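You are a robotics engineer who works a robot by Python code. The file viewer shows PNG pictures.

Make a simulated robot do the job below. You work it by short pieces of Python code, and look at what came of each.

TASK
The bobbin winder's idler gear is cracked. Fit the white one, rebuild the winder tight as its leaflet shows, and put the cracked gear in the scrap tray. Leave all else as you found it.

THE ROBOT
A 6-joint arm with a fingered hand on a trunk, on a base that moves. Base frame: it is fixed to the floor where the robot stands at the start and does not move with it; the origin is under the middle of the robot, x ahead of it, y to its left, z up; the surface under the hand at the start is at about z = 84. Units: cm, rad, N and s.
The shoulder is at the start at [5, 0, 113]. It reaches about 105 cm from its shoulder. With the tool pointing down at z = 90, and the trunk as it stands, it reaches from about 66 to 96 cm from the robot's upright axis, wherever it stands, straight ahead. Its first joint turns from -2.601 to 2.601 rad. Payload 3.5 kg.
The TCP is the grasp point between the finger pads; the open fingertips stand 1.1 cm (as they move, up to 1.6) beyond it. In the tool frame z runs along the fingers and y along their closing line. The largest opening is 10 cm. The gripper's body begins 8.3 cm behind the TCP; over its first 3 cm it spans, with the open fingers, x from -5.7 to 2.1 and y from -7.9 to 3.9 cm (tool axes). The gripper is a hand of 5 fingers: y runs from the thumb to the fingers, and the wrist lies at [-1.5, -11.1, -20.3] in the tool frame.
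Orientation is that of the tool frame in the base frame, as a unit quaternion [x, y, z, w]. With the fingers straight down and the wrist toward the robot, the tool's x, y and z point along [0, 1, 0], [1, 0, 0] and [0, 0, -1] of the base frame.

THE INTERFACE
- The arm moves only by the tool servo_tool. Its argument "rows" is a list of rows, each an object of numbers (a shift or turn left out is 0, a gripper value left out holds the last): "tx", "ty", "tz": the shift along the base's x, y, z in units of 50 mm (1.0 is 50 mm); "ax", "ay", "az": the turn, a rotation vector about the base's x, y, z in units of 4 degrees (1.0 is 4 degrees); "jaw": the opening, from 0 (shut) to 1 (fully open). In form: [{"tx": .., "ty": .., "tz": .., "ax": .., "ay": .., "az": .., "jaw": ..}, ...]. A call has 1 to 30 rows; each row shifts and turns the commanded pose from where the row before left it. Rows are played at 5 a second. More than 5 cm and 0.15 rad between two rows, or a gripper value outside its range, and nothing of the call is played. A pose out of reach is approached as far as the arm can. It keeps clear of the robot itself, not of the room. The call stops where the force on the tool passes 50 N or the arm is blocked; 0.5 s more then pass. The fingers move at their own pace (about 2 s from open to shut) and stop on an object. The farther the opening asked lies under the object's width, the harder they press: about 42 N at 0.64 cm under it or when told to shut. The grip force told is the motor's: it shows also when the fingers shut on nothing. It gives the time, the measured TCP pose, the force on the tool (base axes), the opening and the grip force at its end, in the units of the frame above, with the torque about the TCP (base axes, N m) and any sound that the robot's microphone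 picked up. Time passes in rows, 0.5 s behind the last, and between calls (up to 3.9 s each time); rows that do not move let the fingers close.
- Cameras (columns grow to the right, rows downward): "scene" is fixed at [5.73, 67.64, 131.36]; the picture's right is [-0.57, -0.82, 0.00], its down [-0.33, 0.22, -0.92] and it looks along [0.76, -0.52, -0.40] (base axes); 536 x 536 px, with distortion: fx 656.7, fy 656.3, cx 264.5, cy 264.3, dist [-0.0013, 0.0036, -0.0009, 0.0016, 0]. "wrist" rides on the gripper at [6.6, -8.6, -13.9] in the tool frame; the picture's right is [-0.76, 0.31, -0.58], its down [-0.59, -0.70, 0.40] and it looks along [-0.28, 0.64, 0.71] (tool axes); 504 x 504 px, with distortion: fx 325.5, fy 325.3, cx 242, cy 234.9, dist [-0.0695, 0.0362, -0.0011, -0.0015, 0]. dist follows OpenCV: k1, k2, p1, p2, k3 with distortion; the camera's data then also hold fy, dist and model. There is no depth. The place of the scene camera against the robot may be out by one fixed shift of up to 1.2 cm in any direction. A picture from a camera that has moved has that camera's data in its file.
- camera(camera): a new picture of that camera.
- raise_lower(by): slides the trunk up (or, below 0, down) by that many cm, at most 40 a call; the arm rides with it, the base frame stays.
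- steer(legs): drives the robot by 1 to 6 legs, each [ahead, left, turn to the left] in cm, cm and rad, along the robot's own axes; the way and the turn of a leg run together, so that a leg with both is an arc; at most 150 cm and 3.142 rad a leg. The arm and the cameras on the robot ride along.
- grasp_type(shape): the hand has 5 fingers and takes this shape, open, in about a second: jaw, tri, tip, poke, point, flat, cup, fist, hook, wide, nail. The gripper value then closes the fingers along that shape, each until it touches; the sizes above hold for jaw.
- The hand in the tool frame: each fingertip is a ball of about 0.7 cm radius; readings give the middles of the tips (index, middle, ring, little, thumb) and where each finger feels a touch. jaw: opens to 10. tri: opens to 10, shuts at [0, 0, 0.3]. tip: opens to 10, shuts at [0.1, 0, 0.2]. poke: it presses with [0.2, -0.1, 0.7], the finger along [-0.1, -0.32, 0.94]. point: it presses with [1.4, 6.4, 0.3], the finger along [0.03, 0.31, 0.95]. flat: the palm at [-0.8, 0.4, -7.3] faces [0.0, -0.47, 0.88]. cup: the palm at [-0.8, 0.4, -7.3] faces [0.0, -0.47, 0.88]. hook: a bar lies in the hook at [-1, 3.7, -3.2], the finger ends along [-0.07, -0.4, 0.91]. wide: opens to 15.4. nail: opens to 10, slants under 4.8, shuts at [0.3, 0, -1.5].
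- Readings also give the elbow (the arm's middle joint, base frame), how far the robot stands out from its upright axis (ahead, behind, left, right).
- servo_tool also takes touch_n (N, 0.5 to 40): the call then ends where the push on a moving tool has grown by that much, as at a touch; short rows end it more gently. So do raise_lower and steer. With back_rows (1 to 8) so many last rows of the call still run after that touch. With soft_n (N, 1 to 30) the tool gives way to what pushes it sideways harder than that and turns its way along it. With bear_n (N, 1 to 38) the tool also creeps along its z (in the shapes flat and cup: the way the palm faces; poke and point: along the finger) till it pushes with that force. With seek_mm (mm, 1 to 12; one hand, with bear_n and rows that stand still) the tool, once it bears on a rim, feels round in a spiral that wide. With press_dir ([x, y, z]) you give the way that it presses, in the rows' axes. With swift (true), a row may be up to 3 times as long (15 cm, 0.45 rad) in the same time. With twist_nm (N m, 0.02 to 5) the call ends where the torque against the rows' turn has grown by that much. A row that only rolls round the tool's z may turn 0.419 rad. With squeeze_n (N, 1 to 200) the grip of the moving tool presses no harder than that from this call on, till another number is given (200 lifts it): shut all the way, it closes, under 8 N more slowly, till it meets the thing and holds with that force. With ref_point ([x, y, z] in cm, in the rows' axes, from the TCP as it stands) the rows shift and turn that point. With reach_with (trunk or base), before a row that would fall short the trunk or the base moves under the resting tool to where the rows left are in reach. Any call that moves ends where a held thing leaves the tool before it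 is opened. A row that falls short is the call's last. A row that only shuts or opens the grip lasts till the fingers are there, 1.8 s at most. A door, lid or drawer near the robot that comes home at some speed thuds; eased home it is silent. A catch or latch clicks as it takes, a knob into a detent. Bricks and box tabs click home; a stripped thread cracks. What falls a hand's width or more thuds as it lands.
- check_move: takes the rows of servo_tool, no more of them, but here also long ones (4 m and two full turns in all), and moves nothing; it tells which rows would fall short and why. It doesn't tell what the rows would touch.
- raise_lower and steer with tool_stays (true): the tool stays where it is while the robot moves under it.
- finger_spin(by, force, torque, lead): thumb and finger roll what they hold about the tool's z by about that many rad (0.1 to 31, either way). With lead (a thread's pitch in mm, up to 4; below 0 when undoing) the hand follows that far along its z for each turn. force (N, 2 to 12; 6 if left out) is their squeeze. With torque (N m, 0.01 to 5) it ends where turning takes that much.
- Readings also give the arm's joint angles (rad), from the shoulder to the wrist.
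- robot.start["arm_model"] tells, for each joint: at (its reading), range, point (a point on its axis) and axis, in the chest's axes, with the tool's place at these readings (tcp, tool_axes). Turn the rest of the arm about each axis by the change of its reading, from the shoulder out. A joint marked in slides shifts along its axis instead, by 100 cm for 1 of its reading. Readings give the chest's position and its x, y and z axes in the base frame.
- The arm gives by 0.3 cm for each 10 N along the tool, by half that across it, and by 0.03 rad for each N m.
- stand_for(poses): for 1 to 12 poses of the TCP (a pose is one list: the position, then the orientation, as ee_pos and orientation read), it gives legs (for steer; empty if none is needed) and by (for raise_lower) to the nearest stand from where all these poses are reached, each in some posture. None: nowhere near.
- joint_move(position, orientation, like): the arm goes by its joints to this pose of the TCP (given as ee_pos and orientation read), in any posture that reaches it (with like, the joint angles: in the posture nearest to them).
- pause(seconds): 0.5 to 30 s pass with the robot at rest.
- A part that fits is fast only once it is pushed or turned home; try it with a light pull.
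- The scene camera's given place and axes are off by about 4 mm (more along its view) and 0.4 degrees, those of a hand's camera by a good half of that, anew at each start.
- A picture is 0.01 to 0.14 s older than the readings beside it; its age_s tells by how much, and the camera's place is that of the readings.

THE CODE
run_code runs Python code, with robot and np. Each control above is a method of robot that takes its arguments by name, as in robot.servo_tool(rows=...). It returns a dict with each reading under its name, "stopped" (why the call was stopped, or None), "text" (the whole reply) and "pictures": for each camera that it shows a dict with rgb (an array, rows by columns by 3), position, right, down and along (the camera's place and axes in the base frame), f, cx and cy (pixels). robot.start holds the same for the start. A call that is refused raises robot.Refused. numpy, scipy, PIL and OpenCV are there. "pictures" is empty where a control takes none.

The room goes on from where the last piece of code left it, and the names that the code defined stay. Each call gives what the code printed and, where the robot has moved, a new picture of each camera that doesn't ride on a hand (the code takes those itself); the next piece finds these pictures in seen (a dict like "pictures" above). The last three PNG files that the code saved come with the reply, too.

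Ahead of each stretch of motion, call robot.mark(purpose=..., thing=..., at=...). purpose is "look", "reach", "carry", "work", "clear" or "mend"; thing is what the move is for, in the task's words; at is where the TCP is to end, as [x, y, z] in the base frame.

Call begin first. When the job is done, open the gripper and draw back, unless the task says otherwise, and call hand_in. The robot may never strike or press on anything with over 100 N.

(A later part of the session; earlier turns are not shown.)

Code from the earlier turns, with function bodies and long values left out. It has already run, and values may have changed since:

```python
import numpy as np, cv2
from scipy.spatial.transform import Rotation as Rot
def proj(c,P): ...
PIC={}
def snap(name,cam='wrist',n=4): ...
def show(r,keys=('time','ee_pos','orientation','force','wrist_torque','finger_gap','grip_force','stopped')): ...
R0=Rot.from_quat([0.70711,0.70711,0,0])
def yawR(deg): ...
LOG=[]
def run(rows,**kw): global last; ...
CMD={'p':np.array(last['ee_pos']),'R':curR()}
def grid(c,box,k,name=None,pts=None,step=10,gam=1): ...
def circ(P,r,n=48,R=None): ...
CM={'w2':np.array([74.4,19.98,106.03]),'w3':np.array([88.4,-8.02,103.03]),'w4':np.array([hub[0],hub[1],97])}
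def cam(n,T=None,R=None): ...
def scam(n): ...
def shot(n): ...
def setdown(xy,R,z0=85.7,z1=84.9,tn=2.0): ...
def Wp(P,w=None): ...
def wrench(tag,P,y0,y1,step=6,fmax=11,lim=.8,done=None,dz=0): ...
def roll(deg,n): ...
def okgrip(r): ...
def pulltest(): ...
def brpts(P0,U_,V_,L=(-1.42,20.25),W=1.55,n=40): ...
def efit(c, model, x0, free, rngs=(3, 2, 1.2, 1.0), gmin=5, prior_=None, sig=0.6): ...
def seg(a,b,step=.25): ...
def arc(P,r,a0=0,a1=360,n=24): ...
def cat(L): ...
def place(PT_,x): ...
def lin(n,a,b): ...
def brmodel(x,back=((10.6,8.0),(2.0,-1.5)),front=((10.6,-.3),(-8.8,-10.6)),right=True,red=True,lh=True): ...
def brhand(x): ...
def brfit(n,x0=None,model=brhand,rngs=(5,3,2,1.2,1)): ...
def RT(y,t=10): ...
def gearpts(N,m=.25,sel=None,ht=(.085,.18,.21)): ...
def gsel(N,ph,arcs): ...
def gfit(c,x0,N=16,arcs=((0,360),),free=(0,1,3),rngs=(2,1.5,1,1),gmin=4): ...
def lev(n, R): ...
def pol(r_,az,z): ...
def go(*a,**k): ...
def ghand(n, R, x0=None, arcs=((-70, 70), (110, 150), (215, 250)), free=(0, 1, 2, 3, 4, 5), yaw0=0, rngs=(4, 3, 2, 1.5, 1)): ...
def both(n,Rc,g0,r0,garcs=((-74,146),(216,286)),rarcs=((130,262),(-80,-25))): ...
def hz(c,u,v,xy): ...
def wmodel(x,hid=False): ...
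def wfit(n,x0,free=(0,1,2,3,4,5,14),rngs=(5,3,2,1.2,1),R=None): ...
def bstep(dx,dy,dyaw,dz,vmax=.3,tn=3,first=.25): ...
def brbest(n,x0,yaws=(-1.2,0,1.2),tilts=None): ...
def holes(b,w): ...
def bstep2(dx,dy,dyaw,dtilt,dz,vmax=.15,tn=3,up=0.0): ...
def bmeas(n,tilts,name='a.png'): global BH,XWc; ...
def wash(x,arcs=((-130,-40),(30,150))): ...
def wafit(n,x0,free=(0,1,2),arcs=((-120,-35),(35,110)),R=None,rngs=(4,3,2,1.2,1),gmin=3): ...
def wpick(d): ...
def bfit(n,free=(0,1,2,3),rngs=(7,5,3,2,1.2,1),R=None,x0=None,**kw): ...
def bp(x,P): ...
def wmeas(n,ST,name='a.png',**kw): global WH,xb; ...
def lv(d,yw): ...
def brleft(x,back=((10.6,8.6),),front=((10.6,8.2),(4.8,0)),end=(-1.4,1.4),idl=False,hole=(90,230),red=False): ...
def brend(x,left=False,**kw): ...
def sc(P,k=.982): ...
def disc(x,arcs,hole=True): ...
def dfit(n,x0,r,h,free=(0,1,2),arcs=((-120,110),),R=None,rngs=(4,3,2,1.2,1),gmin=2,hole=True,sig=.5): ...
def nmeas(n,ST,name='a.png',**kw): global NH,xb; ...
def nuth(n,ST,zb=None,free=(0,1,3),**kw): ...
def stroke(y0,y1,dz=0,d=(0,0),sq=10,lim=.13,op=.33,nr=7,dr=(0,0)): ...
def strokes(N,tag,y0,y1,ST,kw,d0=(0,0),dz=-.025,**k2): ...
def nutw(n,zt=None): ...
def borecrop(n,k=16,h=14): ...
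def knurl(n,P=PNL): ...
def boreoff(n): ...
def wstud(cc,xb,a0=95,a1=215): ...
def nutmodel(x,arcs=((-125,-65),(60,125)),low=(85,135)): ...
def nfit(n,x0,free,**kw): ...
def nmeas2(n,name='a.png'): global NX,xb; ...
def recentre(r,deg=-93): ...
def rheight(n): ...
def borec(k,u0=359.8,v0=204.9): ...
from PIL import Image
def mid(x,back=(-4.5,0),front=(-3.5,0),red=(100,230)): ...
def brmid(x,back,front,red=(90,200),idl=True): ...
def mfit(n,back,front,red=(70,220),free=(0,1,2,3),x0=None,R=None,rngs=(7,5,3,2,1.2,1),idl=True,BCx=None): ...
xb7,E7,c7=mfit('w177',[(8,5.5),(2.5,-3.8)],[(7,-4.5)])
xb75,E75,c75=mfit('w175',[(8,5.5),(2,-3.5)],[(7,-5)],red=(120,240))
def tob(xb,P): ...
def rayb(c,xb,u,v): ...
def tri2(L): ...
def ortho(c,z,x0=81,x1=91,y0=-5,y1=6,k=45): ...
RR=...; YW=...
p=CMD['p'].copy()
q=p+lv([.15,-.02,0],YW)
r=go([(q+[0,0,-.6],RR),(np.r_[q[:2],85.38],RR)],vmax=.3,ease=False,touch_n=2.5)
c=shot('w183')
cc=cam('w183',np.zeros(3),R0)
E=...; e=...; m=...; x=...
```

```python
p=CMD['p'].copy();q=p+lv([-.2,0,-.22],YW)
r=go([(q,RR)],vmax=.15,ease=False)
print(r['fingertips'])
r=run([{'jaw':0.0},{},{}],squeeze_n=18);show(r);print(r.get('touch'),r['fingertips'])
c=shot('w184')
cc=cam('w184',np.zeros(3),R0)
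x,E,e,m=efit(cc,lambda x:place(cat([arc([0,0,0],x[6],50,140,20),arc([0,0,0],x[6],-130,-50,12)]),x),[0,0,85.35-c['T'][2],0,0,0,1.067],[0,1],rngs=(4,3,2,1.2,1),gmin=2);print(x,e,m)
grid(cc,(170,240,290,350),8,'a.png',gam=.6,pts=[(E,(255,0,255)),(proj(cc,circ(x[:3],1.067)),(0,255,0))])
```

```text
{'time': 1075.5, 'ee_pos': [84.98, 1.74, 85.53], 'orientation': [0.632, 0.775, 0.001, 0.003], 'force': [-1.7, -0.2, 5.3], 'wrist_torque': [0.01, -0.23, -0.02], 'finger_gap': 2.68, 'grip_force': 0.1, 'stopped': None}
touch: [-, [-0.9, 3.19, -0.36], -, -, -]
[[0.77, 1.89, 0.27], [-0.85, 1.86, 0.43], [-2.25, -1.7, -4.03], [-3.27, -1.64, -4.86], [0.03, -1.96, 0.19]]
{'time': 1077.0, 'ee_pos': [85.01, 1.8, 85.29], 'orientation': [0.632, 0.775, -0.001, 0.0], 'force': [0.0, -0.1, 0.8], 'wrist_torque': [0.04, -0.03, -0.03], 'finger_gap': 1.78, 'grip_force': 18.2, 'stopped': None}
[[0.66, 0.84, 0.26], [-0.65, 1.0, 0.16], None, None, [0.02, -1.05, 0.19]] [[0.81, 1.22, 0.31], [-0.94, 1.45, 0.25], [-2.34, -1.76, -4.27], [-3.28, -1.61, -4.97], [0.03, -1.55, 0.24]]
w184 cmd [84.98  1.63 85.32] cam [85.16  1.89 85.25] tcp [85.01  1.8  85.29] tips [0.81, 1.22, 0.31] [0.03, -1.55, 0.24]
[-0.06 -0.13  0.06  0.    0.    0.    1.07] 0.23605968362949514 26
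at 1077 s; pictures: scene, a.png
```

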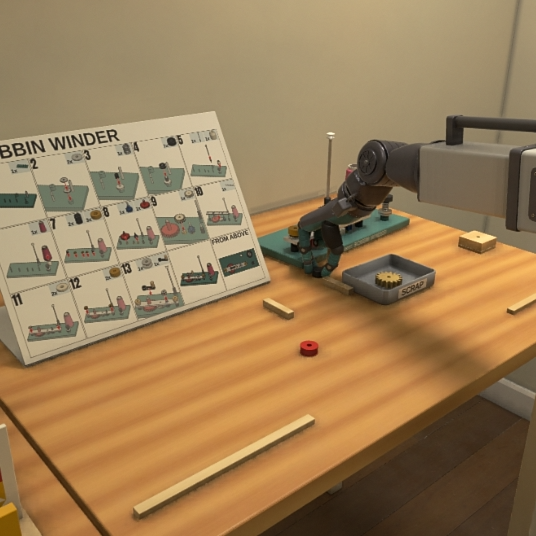

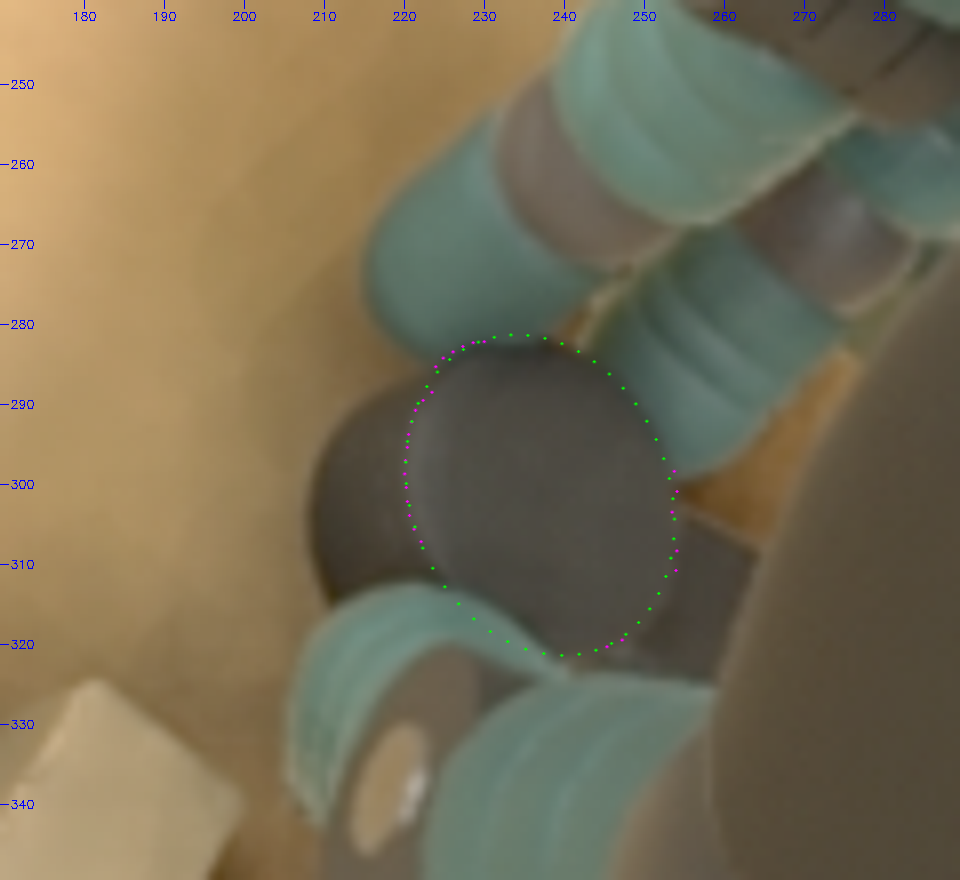

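```python
robot.mark(purpose='carry',thing='crank',at=[93.85,-4.4,92.3])
p=CMD['p'].copy()
r=go([(p+lv([-.1,0,2.0],YW),RR)],vmax=.8,quiet=True)
print(r['stopped'],r.get('touch'),r['grip_force'])
c=shot('w185')
if not r['stopped'] and r['grip_force']>8:
    YW=6;RR=yawR(YW)
    r=go([([85.6,1.3,91.5],yawR(11)),([89.5,-1.5,94.3],yawR(8.5)),([93.85,-4.33,94.3],RR)],vmax=1.8,extra=1)
    c=shot('w186')
    cc=cam('w186',np.zeros(3),R0)
    a=grid(cam('w185'),(170,240,290,350),5,gam=.6);b=grid(cc,(170,240,290,350),5,gam=.6)
    Image.fromarray(np.hstack([a,b])).save('a.png')
    Image.fromarray(PIC['w186']['rgb']).resize((1008,1008),Image.LANCZOS).save('b.png')
```

```text
touch: [[0.47, 0.66, 0.26], [-0.79, 1.02, 0.21], -, -, [-0.21, -1.06, 0.16]]
None [[0.47, 0.66, 0.26], [-0.79, 1.02, 0.21], None, None, [-0.21, -1.06, 0.16]] 13.0
w185 cmd [84.88  1.61 87.32] cam [84.94  1.77 87.18] tcp [84.88  1.74 87.33] tips [0.8, 0.98, 0.21] [-0.08, -1.57, 0.27]
{'time': 1080.6, 'ee_pos': [93.83, -4.06, 94.06], 'orientation': [0.671, 0.741, -0.002, -0.001], 'force': [1.5, -0.1, -0.1], 'wrist_torque': [0.02, -0.01, 0.0], 'finger_gap': 1.21, 'grip_force': 12.2, 'stopped': None}
touch: [[0.61, 0.57, 0.41], [-0.74, 0.95, 0.12], -, -, [-0.26, -1.1, 0.1]]
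w186 cmd [93.85 -4.33 94.3 ] cam [93.9  -4.06 94.13] tcp [93.83 -4.06 94.06] tips [0.88, 0.92, 0.27] [-0.08, -1.57, 0.27]
at 1081 s; pictures: scene, a.png, b.png
```

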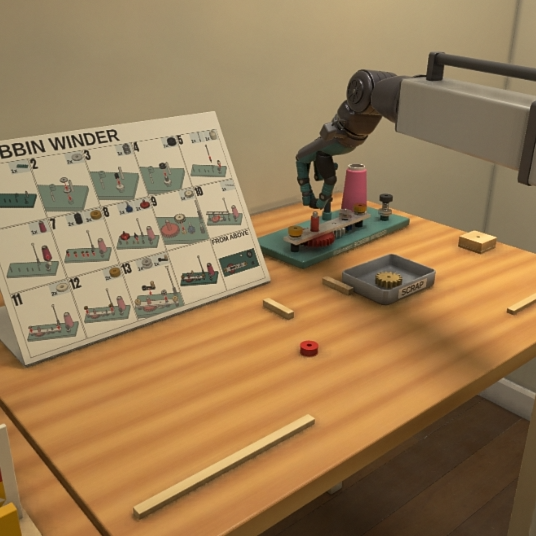

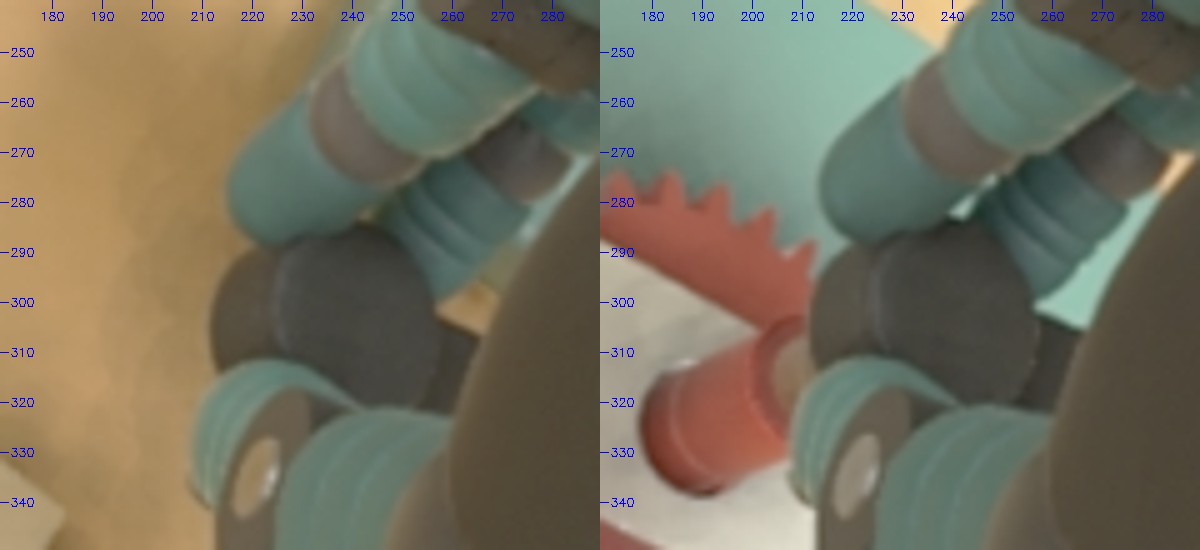

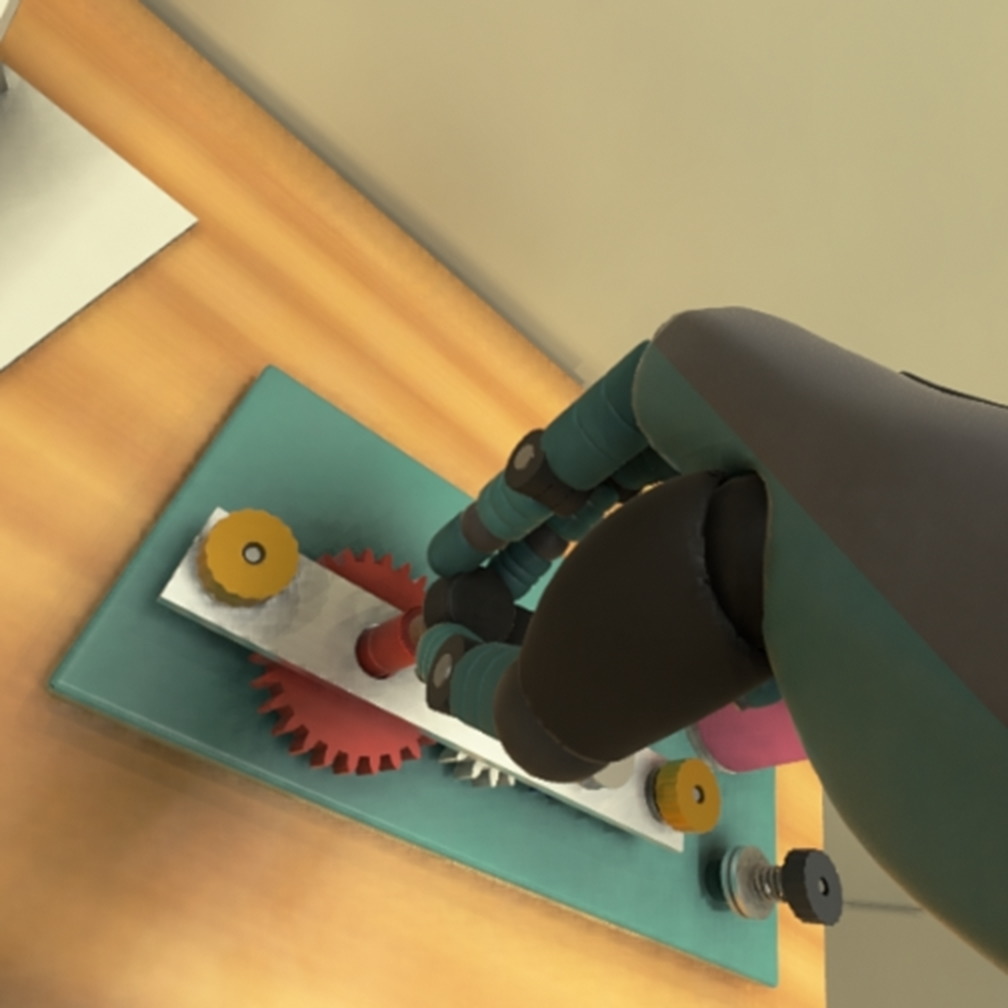

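```python
snap('s92','scene',n=16)
grid(PIC['s92'],(280,165,360,245),12,'b.png',gam=.6)
def hubm(x,top=((60,150),(-130,-60)),bot=((85,140),)):
    L=[arc([0,0,0],x[6],a,b,int((b-a)/6)) for a,b in top]+[arc([0,0,-x[7]],x[8],a,b,int((b-a)/6)) for a,b in bot]
    return place(cat(L),x)
def hfit(n,x0,free,top=((60,150),(-130,-60)),bot=((85,140),),rngs=(3,2,1.2,1),R=None):
    cc=cam(n,np.zeros(3),R0 if R is None else R)
    x,E,e,m=efit(cc,lambda x:hubm(x,top,bot),x0,list(free),rngs=rngs,gmin=1.5,sig=.5);print(n,'hub',np.round(x,3).tolist(),round(e,2),m);return x,E,cc
x3,E3,c3=hfit('w183',[0,-.05,-.19,0,0,0,1.067,1.2,1.1],(0,1,2,7),top=((-130,-80),(-50,150)),bot=((85,165),))
x2,E2,c2=hfit('w182',[.44,-.03,-1.85,0,0,0,1.067,1.2,1.1],(0,1,2,7),top=((-130,-80),(-50,150)),bot=((85,185),))
x6,E6,c6=hfit('w186',[-.25,-.15,0.05,0,0,0,1.067,1.2,1.1],(0,1),top=((-130,-50),(0,150)),bot=((90,140),))
a=grid(c3,(190,270,270,335),8,gam=.55,pts=[(E3,(255,0,255)),(proj(c3,hubm(x3,((0,360),),((60,200),))[0]),(0,255,0))])
b=grid(c6,(190,270,270,335),8,gam=.55,pts=[(E6,(255,0,255)),(proj(c6,hubm(x6,((0,360),),((60,200),))[0]),(0,255,0))])
d=grid(c6,(190,270,270,335),8,gam=.55);e=grid(cam('w184'),(190,270,270,335),8,gam=.55)
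Image.fromarray(np.vstack([np.hstack([a,b]),np.hstack([e,d])])).save('a.png')
```

```text
w183 hub [-0.163, 0.044, 0.071, 0.0, 0.0, 0.0, 1.067, 1.146, 1.1] 0.12 50
w182 hub [0.327, -0.002, -1.674, 0.0, 0.0, 0.0, 1.067, 1.156, 1.1] 0.1 53
w186 hub [-0.109, -0.348, 0.05, 0.0, 0.0, 0.0, 1.067, 1.2, 1.1] 0.28 24
at 1081 s; pictures: b.png, a.png
```

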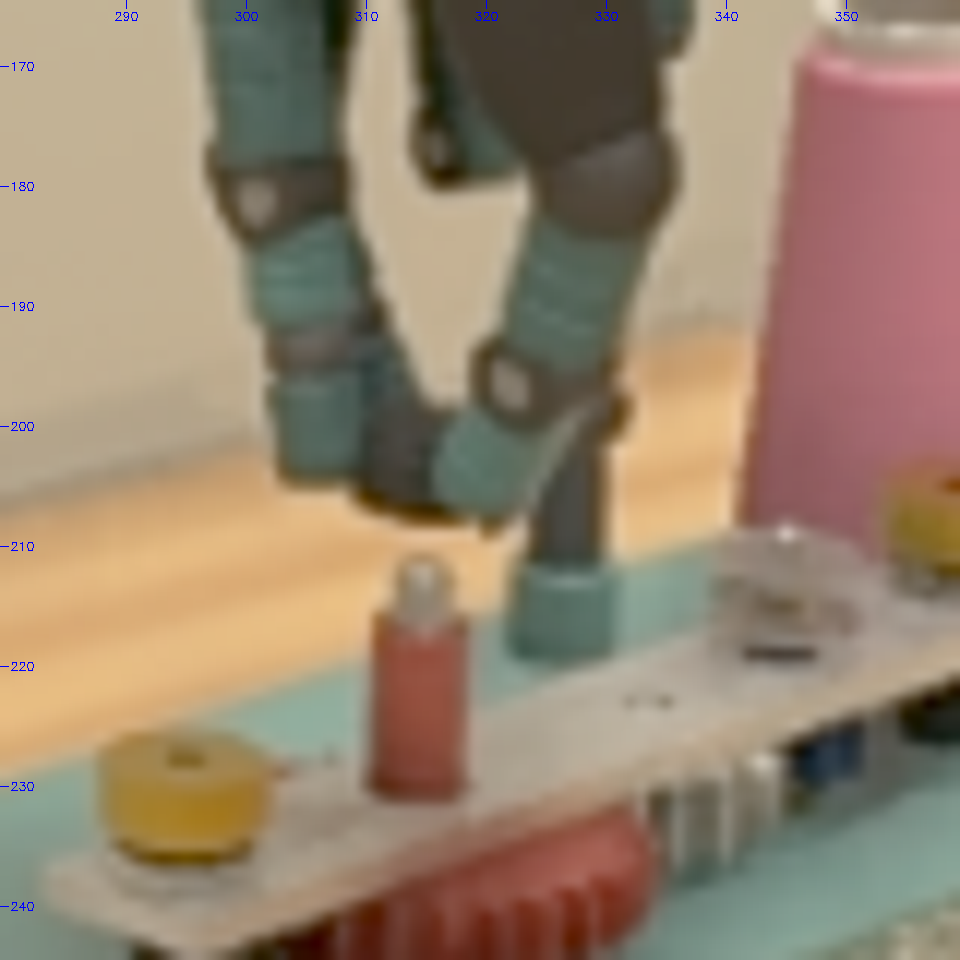

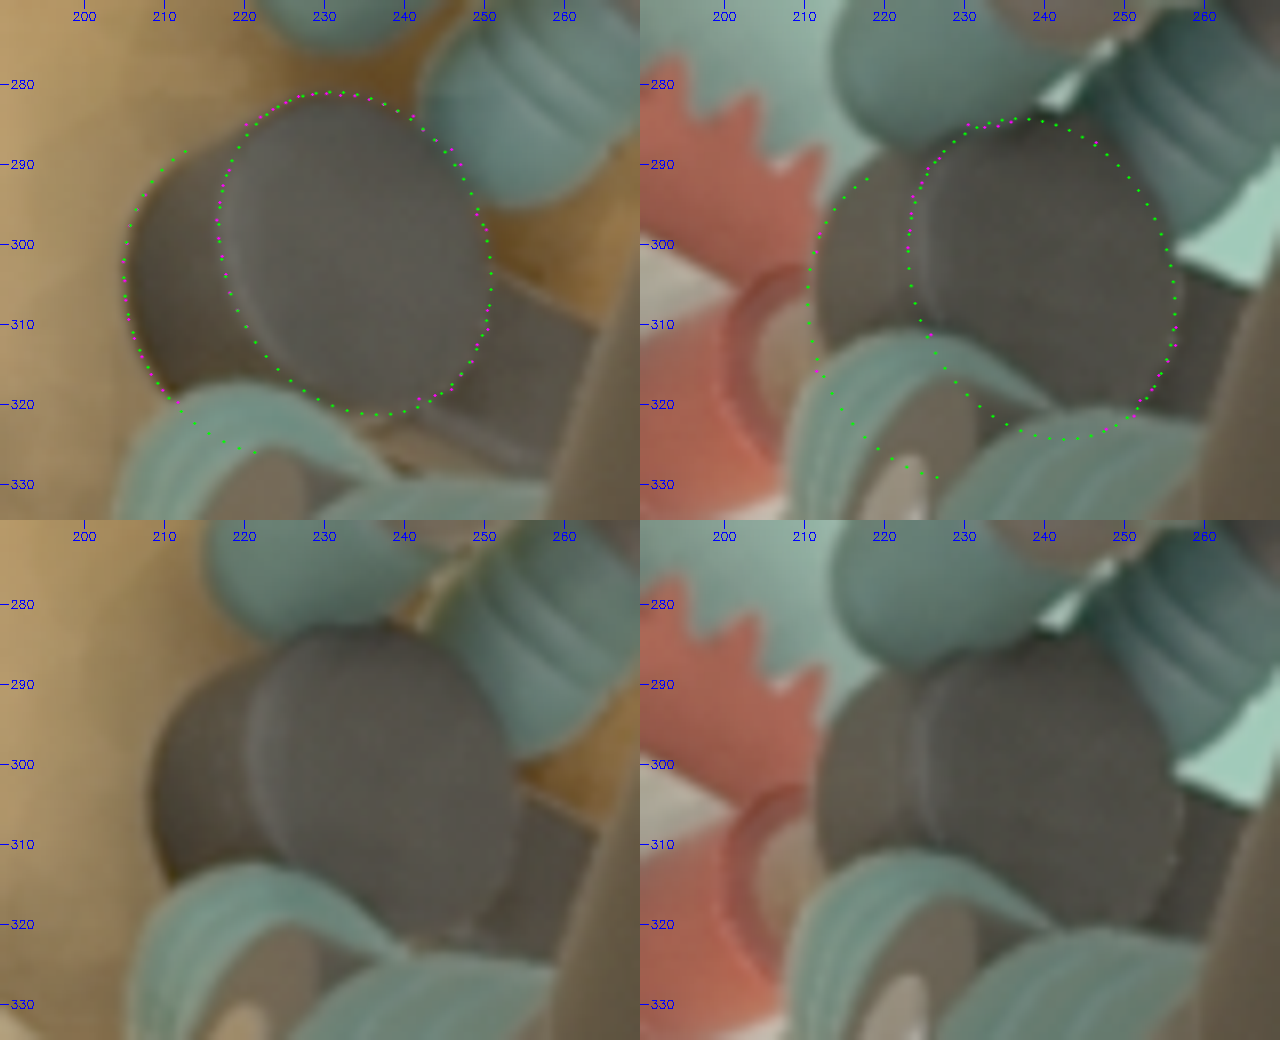

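```python
sc1=scam('s91');sc2=scam('s92')
def crank(x,n=36,aw=.6,at=.6,kr=.8,kh=3.4):
    # origin: centre of the hub's top; arm along -Y
    h=1.17
    L=[arc([0,0,0],1.08,n=n),arc([0,0,-h],1.1,n=n),lin(16,[aw,-.9,-h+at],[aw,-5.1,-h+at]),lin(16,[-aw,-.9,-h+at],[-aw,-5.1,-h+at]),lin(16,[-aw,-.9,-h],[-aw,-5.1,-h]),arc([0,-4.5,kh-h],kr,n=n//2),arc([0,-4.5,at-h],kr,n=n//2)]
    return place(cat(L),x)[0]
xt=np.r_[85.3,1.72,85.35,16.5,0,0]
a=grid(sc1,(300,240,345,285),14,gam=.6,pts=[(proj(sc1,crank(xt)),(0,255,0))])
T=cam('w186')['T'];xh=np.r_[T+lv([-.11,-.35,.05],6),10.5,0,0];print(T,xh)
b=grid(sc2,(298,178,343,223),14,gam=.6,pts=[(proj(sc2,crank(xh)),(0,255,0)),(proj(sc2,circ([93.83,-4.45,91.9],.4,12)),(255,0,0))])
d=grid(sc1,(300,240,345,285),14,gam=.6);e=grid(sc2,(298,178,343,223),14,gam=.6)
Image.fromarray(np.vstack([np.hstack([a,b]),np.hstack([d,e])])).save('a.png')
```

```text
[93.86 -4.15 94.16] [93.79 -4.51 94.21 10.5   0.    0.  ]
at 1081 s; pictures: a.png
```

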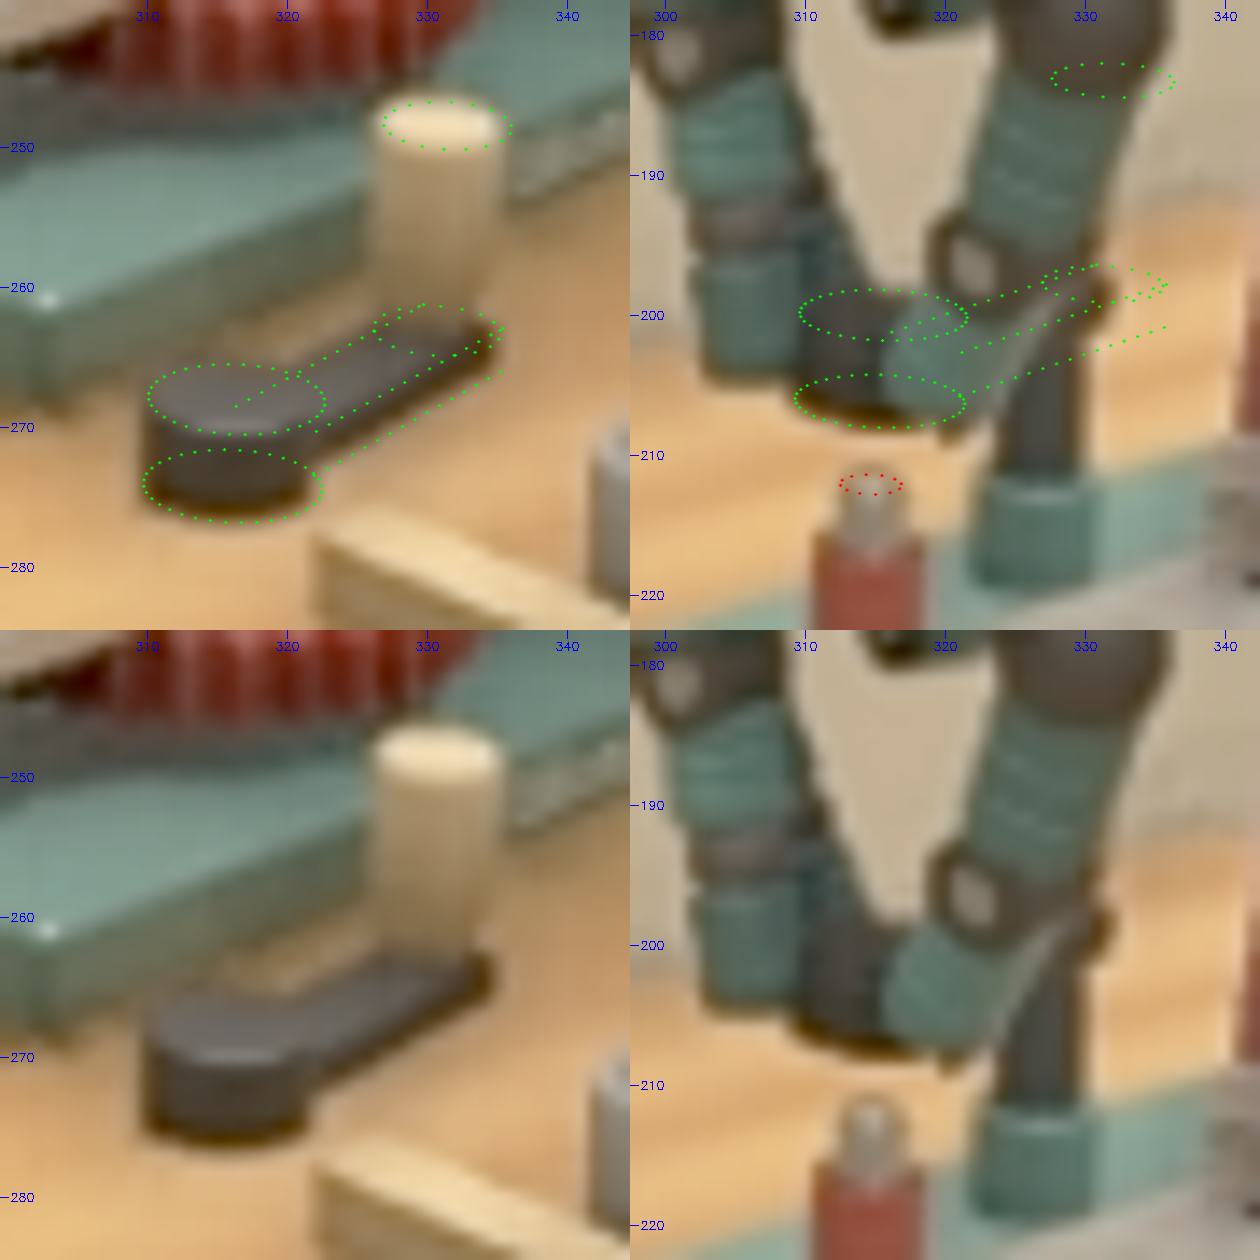

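```python
snap('w186',n=20)
def gam(c,g=.5):
    c=dict(c);c['rgb']=(255*(c['rgb']/255.)**g).astype(np.uint8);return c
def hfit(n,x0,free,top=((60,150),(-130,-60)),bot=((85,140),),rngs=(3,2,1.2,1),R=None,gmin=1.):
    cc=cam(n,np.zeros(3),R0 if R is None else R)
    x,E,e,m=efit(gam(cc),lambda x:hubm(x,top,bot),x0,list(free),rngs=rngs,gmin=gmin,sig=.5);print(n,'hub',np.round(x,3).tolist(),round(e,2),m);return x,E,cc
x4_,E4_,c4_=hfit('w184',[-.15,-.05,0.1,0,0,0,1.067,1.15,1.1],(0,1,2),top=((-130,-50),(0,150)),bot=((85,150),))
x4t,E4_,c4_=hfit('w184',x4_,(0,1,4,5),top=((-130,-50),(0,150)),bot=((85,150),))
x6,E6,c6=hfit('w186',[-.15,-.3,0.1,0,0,0,1.067,1.15,1.1],(0,1,2),top=((-130,-50),(0,150)),bot=((85,150),))
x6t,E6,c6=hfit('w186',np.r_[x6[:2],.1,x6[3:]],(0,1,4,5),top=((-130,-50),(0,150)),bot=((85,150),))
a=grid(c4_,(200,275,265,330),10,gam=.5,pts=[(E4_,(255,0,255)),(proj(c4_,hubm(x4t,((0,360),),((60,200),))[0]),(0,255,0))])
b=grid(c6,(200,275,265,330),10,gam=.5,pts=[(E6,(255,0,255)),(proj(c6,hubm(x6t,((0,360),),((60,200),))[0]),(0,255,0))])
Image.fromarray(np.hstack([a,b])).save('a.png')
# red spigot in the bridge frame
a=grid(c7,(45,185,110,255),9);c75b=grid(c75,(135,15,200,85),9)
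Image.fromarray(np.hstack([a,c75b])).save('b.png')
xb6,E,cc=bfit('w186',left=True,back=((10.8,10.3),(7.8,5.6)),front=((10.6,2.5),(1,-1)),end=(-1.4,1.4),hole=None,red=(70,200))
grid(cc,(60,240,280,390),5,'c.png',pts=[(E,(255,0,255))])
```

```text
w184 hub [-0.283, 0.004, 0.415, 0.0, 0.0, 0.0, 1.067, 1.15, 1.1] 0.18 44
w184 hub [-0.266, 0.012, 0.415, 0.0, 1.937, -1.453, 1.067, 1.15, 1.1] 0.11 42
w186 hub [-0.165, -0.221, 0.312, 0.0, 0.0, 0.0, 1.067, 1.15, 1.1] 0.24 38
w186 hub [-0.049, -0.319, 0.1, 0.0, -0.783, -0.867, 1.067, 1.15, 1.1] 0.29 37
w186 bridge [0.25, -4.55, -5.81, 4.52, 0.0, 0.0] 0.1 95
at 1081 s; pictures: a.png, b.png, c.png
```

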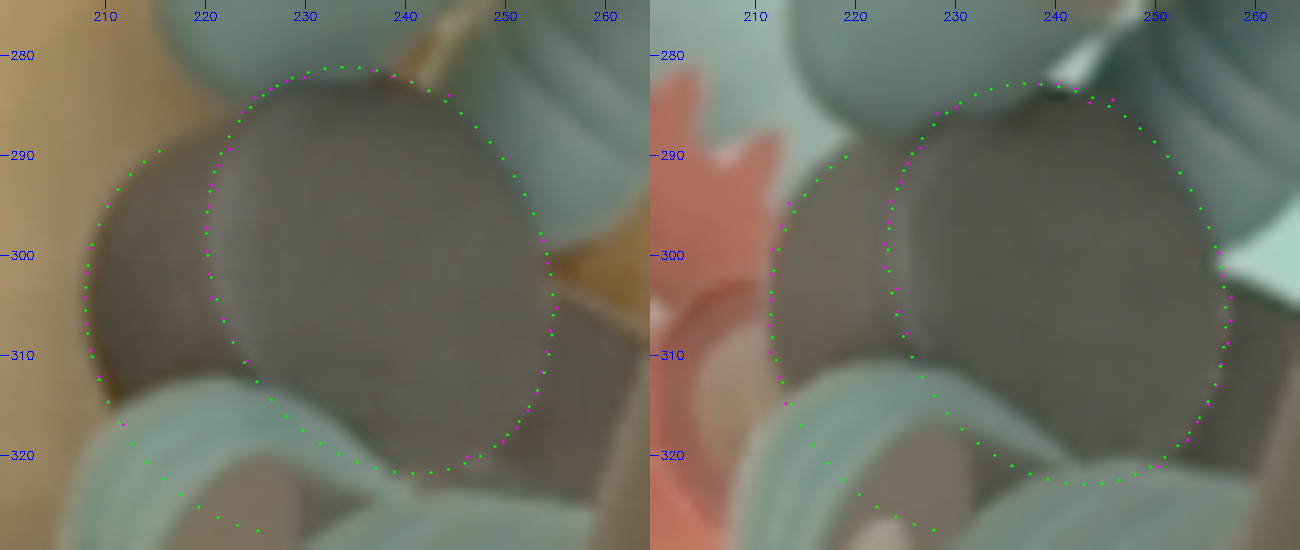

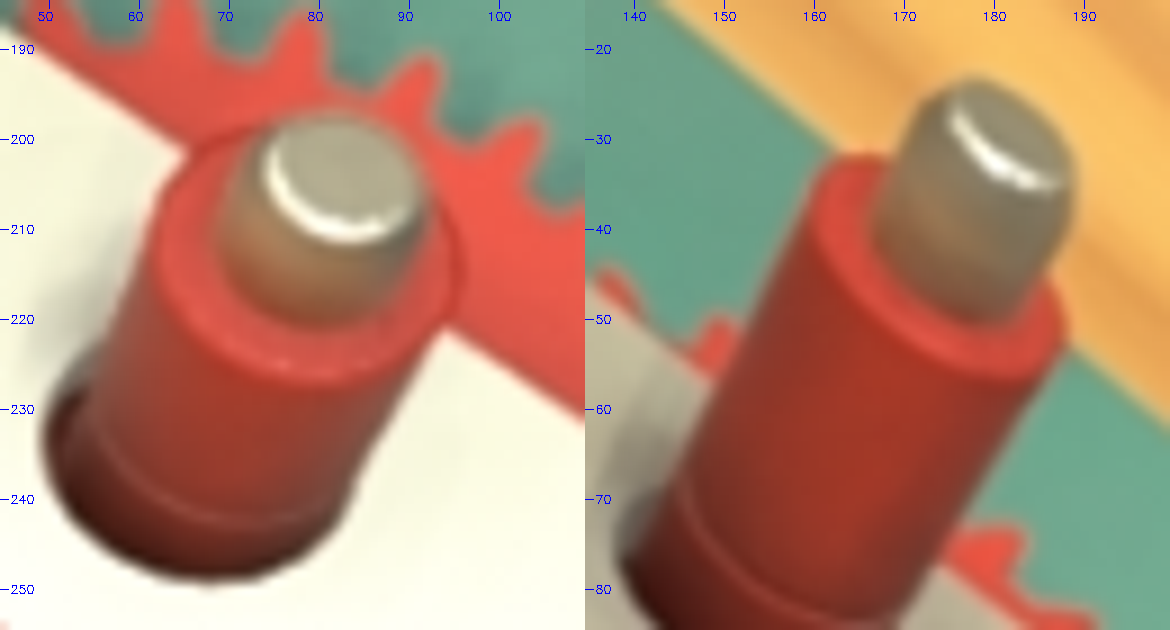

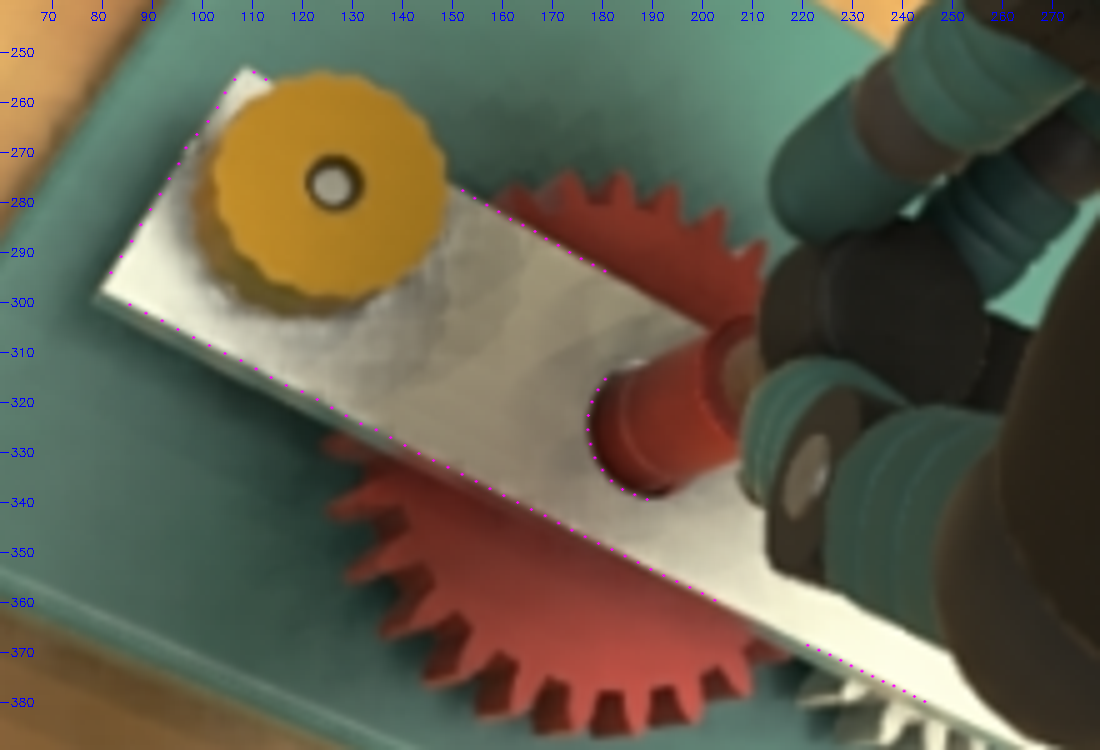

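```python
RT_,e=tri2([rayb(c7,xb7,83,203.6),rayb(c75,xb75,181.3,29.2)]);print('top',RT_,e)
print('shoulder',tri2([rayb(c7,xb7,79.3,212.6),rayb(c75,xb75,174,44)]))
for n,c,xb,ar in (('177',c7,xb7,(90,330)),('175',c75,xb75,(110,300))):
    for z in (2.85,):
        f=lambda x:place(place(cat([arc([0,0,0],x[6],ar[0],ar[1],24)]),x),xb)
        x,E,e,m=efit(c,f,[0.05,4.15,z,0,0,0,.76],[0,1,6],rngs=(2,1.5,1,1),gmin=3);print(n,x,e,m)
f=lambda x:place(place(cat([arc([0,0,0],x[6],50,150,24)]),x),xb6)
x,E,e,m=efit(cc,f,[0.05,4.15,2.85,0,0,0,.76],[0,1],rngs=(2,1.5,1,1),gmin=3);print('186',x,e,m)
print('spigot in level frame',sc(bp(xb6,RT_)))
x6,E6,c6=hfit('w186',[-.03,-.33,0.05,0,0,0,1.085,1.17,1.11],(0,1),top=((-130,-50),(0,150)),bot=((85,150),))
x3,E3,c3=hfit('w183',[0,-.05,-.19,0,0,0,1.067,1.2,1.1],(0,1,6,7),top=((-130,-80),(-50,150)),bot=((85,165),))
# seated reference
xb5,E,c5=bfit('w5',left=True,back=((10.8,10.3),(7.8,5.6)),front=((10.6,4.5),(1,-1)),end=(-1.4,1.4),hole=None,red=(70,170),x0=[.3,-4.2,-3.9,0,0,0])
P=bp(xb5,[0,4.18,4.03]);print(P)
xs,Es,_=hfit('w5',np.r_[P,0,0,0,1.1,1.17,1.12],(0,1,6),top=((-130,-110),(-60,190)),bot=((85,150),),R=Rot.from_euler('z',-np.degrees((Rot.from_quat(PIC['w5']['q'])*R0.inv()).as_rotvec()[2]),degrees=True)*Rot.from_quat(PIC['w5']['q']))
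print(tob(xb5,xs[:3]))
```

```text
top [0.17 4.15 3.48] [np.float64(0.006810749482476396), np.float64(0.006810749482475451)]
shoulder (array([0.13, 4.11, 2.61]), [np.float64(0.007999887266773505), np.float64(0.00799988726677343)])
177 [0.01 4.1  2.85 0.   0.   0.   0.8 ] 0.10891701931616407 22
175 [0.01 4.15 2.85 0.   0.   0.   0.73] 0.24896062652327228 12
186 [0.04 4.24 2.85 0.   0.   0.   0.76] 0.19489030298669494 24
spigot in level frame [-0.06 -0.28 -2.04]
w186 hub [-0.007, -0.35, 0.05, 0.0, 0.0, 0.0, 1.085, 1.17, 1.11] 0.25 38
w183 hub [-0.0, -0.081, -0.19, 0.0, 0.0, 0.0, 1.092, 1.194, 1.1] 0.12 49
w5 bridge [0.19, -4.19, -3.82, -0.04, 0.0, 0.0] 0.05 71
[ 0.19 -0.01  0.21]
w5 hub [0.124, 0.025, 0.215, 0.0, 0.0, 0.0, 1.071, 1.17, 1.12] 0.21 50
[-0.07  4.22  4.03]
at 1081 s; pictures: none, as the robot has not moved
```

```python
HH=np.array([-.02,-.34,0])
p=CMD['p']+lv([-.06,-.28,0],6)-lv(HH,0)+[0,0,-.7]
YW=0;RR=yawR(0)
r=go([(p,RR)],vmax=.25,touch_n=2.5,extra=2)
snap('w187',n=12);CM['w187']=CMD['p'].copy()
xb,E,cc=bfit('w187',left=True,back=((10.8,10.4),(7.8,5.6)),front=((10.6,2.5),(1,-1)),end=(-1.4,1.4),hole=None,red=(70,200))
print('spigot',sc(bp(xb,RT_)))
x6,E6,c6=hfit('w187',[-.02,-.34,0.05,0,0,0,1.085,1.17,1.11],(0,1),top=((-130,-50),(0,150)),bot=((85,150),))
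grid(cc,(150,260,280,360),8,'a.png',gam=.55,pts=[(E,(255,0,255)),(E6,(255,0,255)),(proj(cc,circ(bp(xb,[.13,4.11,2.61]),.78)),(0,255,0))])
snap('s93','scene',n=16);grid(PIC['s93'],(295,180,345,225),16,'b.png',gam=.6)
```

```text
{'time': 1081.9, 'ee_pos': [94.03, -4.13, 93.5], 'orientation': [0.709, 0.705, -0.002, -0.001], 'force': [-0.1, 0.1, 0.3], 'wrist_torque': [-0.01, 0.02, -0.02], 'finger_gap': 1.21, 'grip_force': 12.3, 'stopped': None}
mean force: [0.03, -0.24, -0.22]
touch: [[0.57, 0.6, 0.39], [-0.82, 1.05, 0.21], -, -, [-0.16, -1.17, 0.15]]
w187 bridge [0.65, -4.51, -5.13, 10.59, 0.0, 0.0] 0.1 92
spigot [-0.1  -0.28 -1.37]
w187 hub [0.008, -0.353, 0.05, 0.0, 0.0, 0.0, 1.085, 1.17, 1.11] 0.21 36
at 1082 s; pictures: scene, a.png, b.png
```

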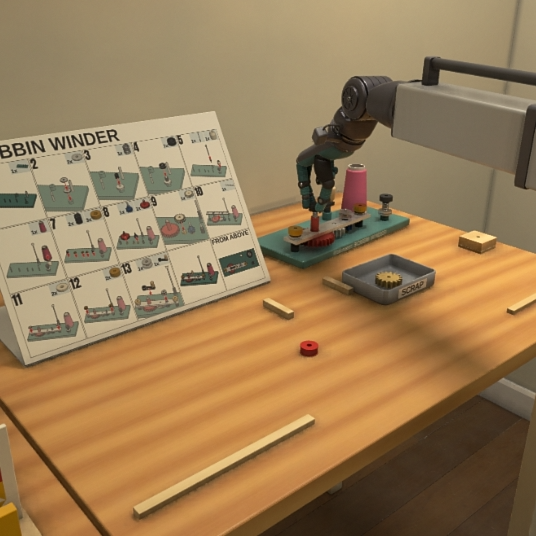

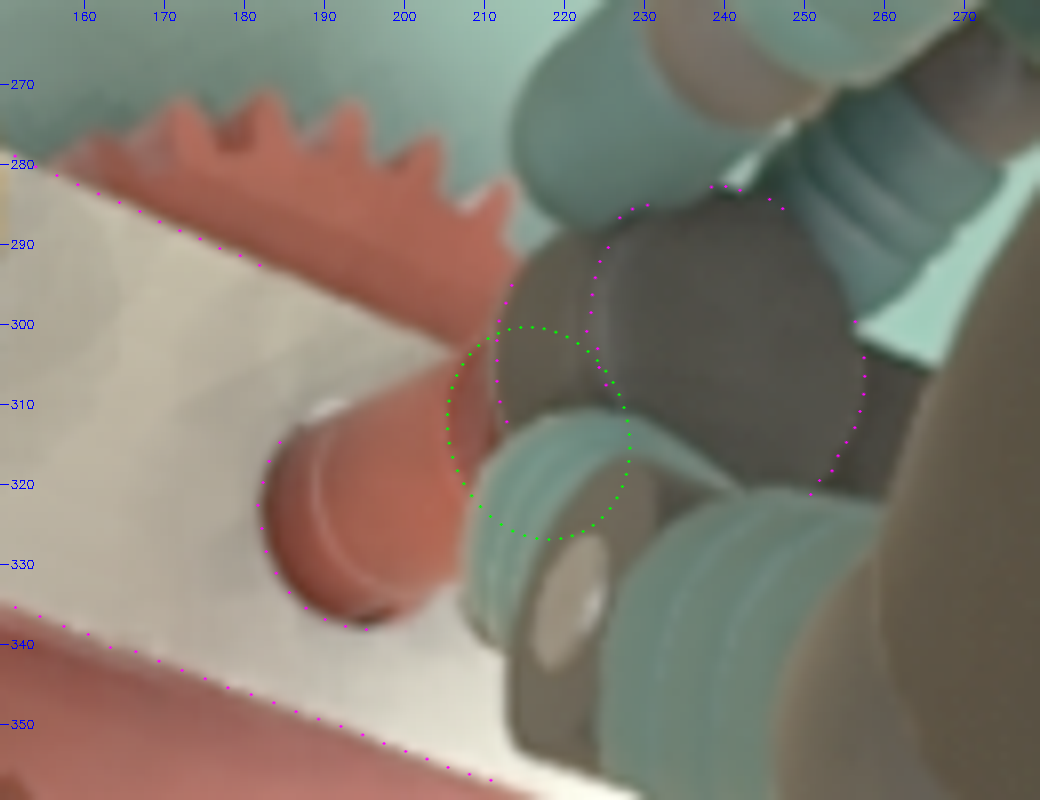

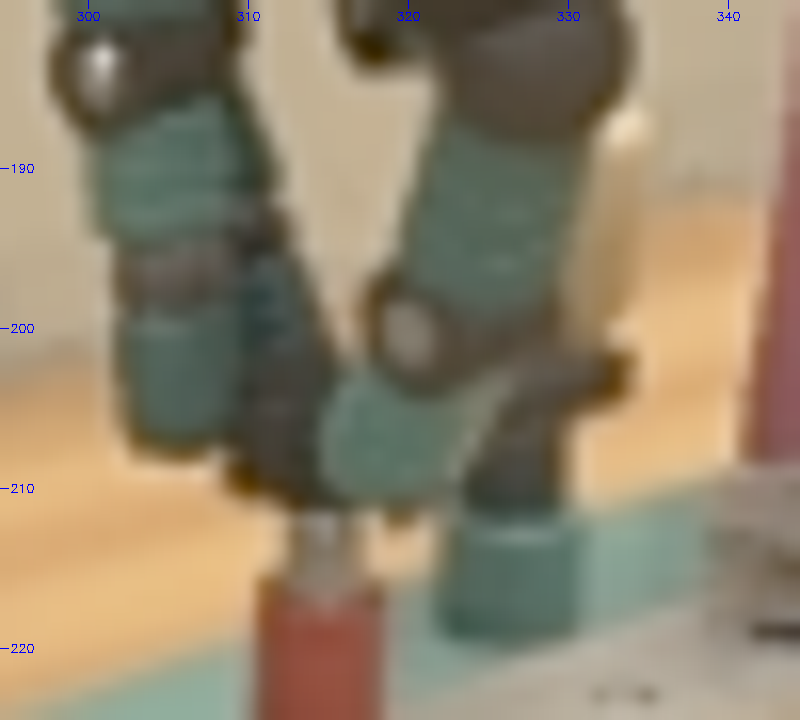

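```python
p=CMD['p'].copy();q=p+lv([-.05,.03,0],0)
r=go([(q+[0,0,-.15],RR),(q+[0,0,-1.4],RR)],vmax=.1,ease=False,touch_n=3.5)
snap('w188',n=12);CM['w188']=CMD['p'].copy()
xb,E,cc=bfit('w188',left=True,back=((10.8,10.4),(7.8,5.9)),front=((10.6,3.5),(1,-1)),end=(-1.4,1.4),hole=None,red=(70,190))
print('spigot',sc(bp(xb,RT_)),'shoulder',sc(bp(xb,[.13,4.11,2.61])))
x6,E6,c6=hfit('w188',[-.02,-.34,0.1,0,0,0,1.085,1.17,1.11],(0,1),top=((-130,-50),(0,150)),bot=((85,150),))
grid(cc,(150,260,280,360),8,'a.png',gam=.55,pts=[(E,(255,0,255)),(E6,(255,0,255)),(proj(cc,circ(bp(xb,[.13,4.11,2.61]),.78)),(0,255,0))])
snap('s94','scene',n=16);grid(PIC['s94'],(295,180,345,225),16,'b.png',gam=.6)
```

```text
{'time': 1085.2, 'ee_pos': [93.89, -4.04, 92.07], 'orientation': [0.709, 0.705, -0.002, -0.001], 'force': [0.1, -0.3, 0.3], 'wrist_torque': [0.03, -0.02, -0.04], 'finger_gap': 1.4, 'grip_force': 12.2, 'stopped': None}
touch: [[0.56, 0.72, 0.34], [-0.81, 1.01, 0.1], -, -, [-0.09, -1.04, 0.1]]
w188 bridge [0.69, -4.49, -3.79, 10.6, 0.0, 0.0] 0.1 79
spigot [-0.07 -0.26 -0.05] shoulder [-0.1  -0.3  -0.91]
w188 hub [0.039, -0.356, 0.1, 0.0, 0.0, 0.0, 1.085, 1.17, 1.11] 0.34 34
at 1085 s; pictures: scene, a.png, b.png
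```

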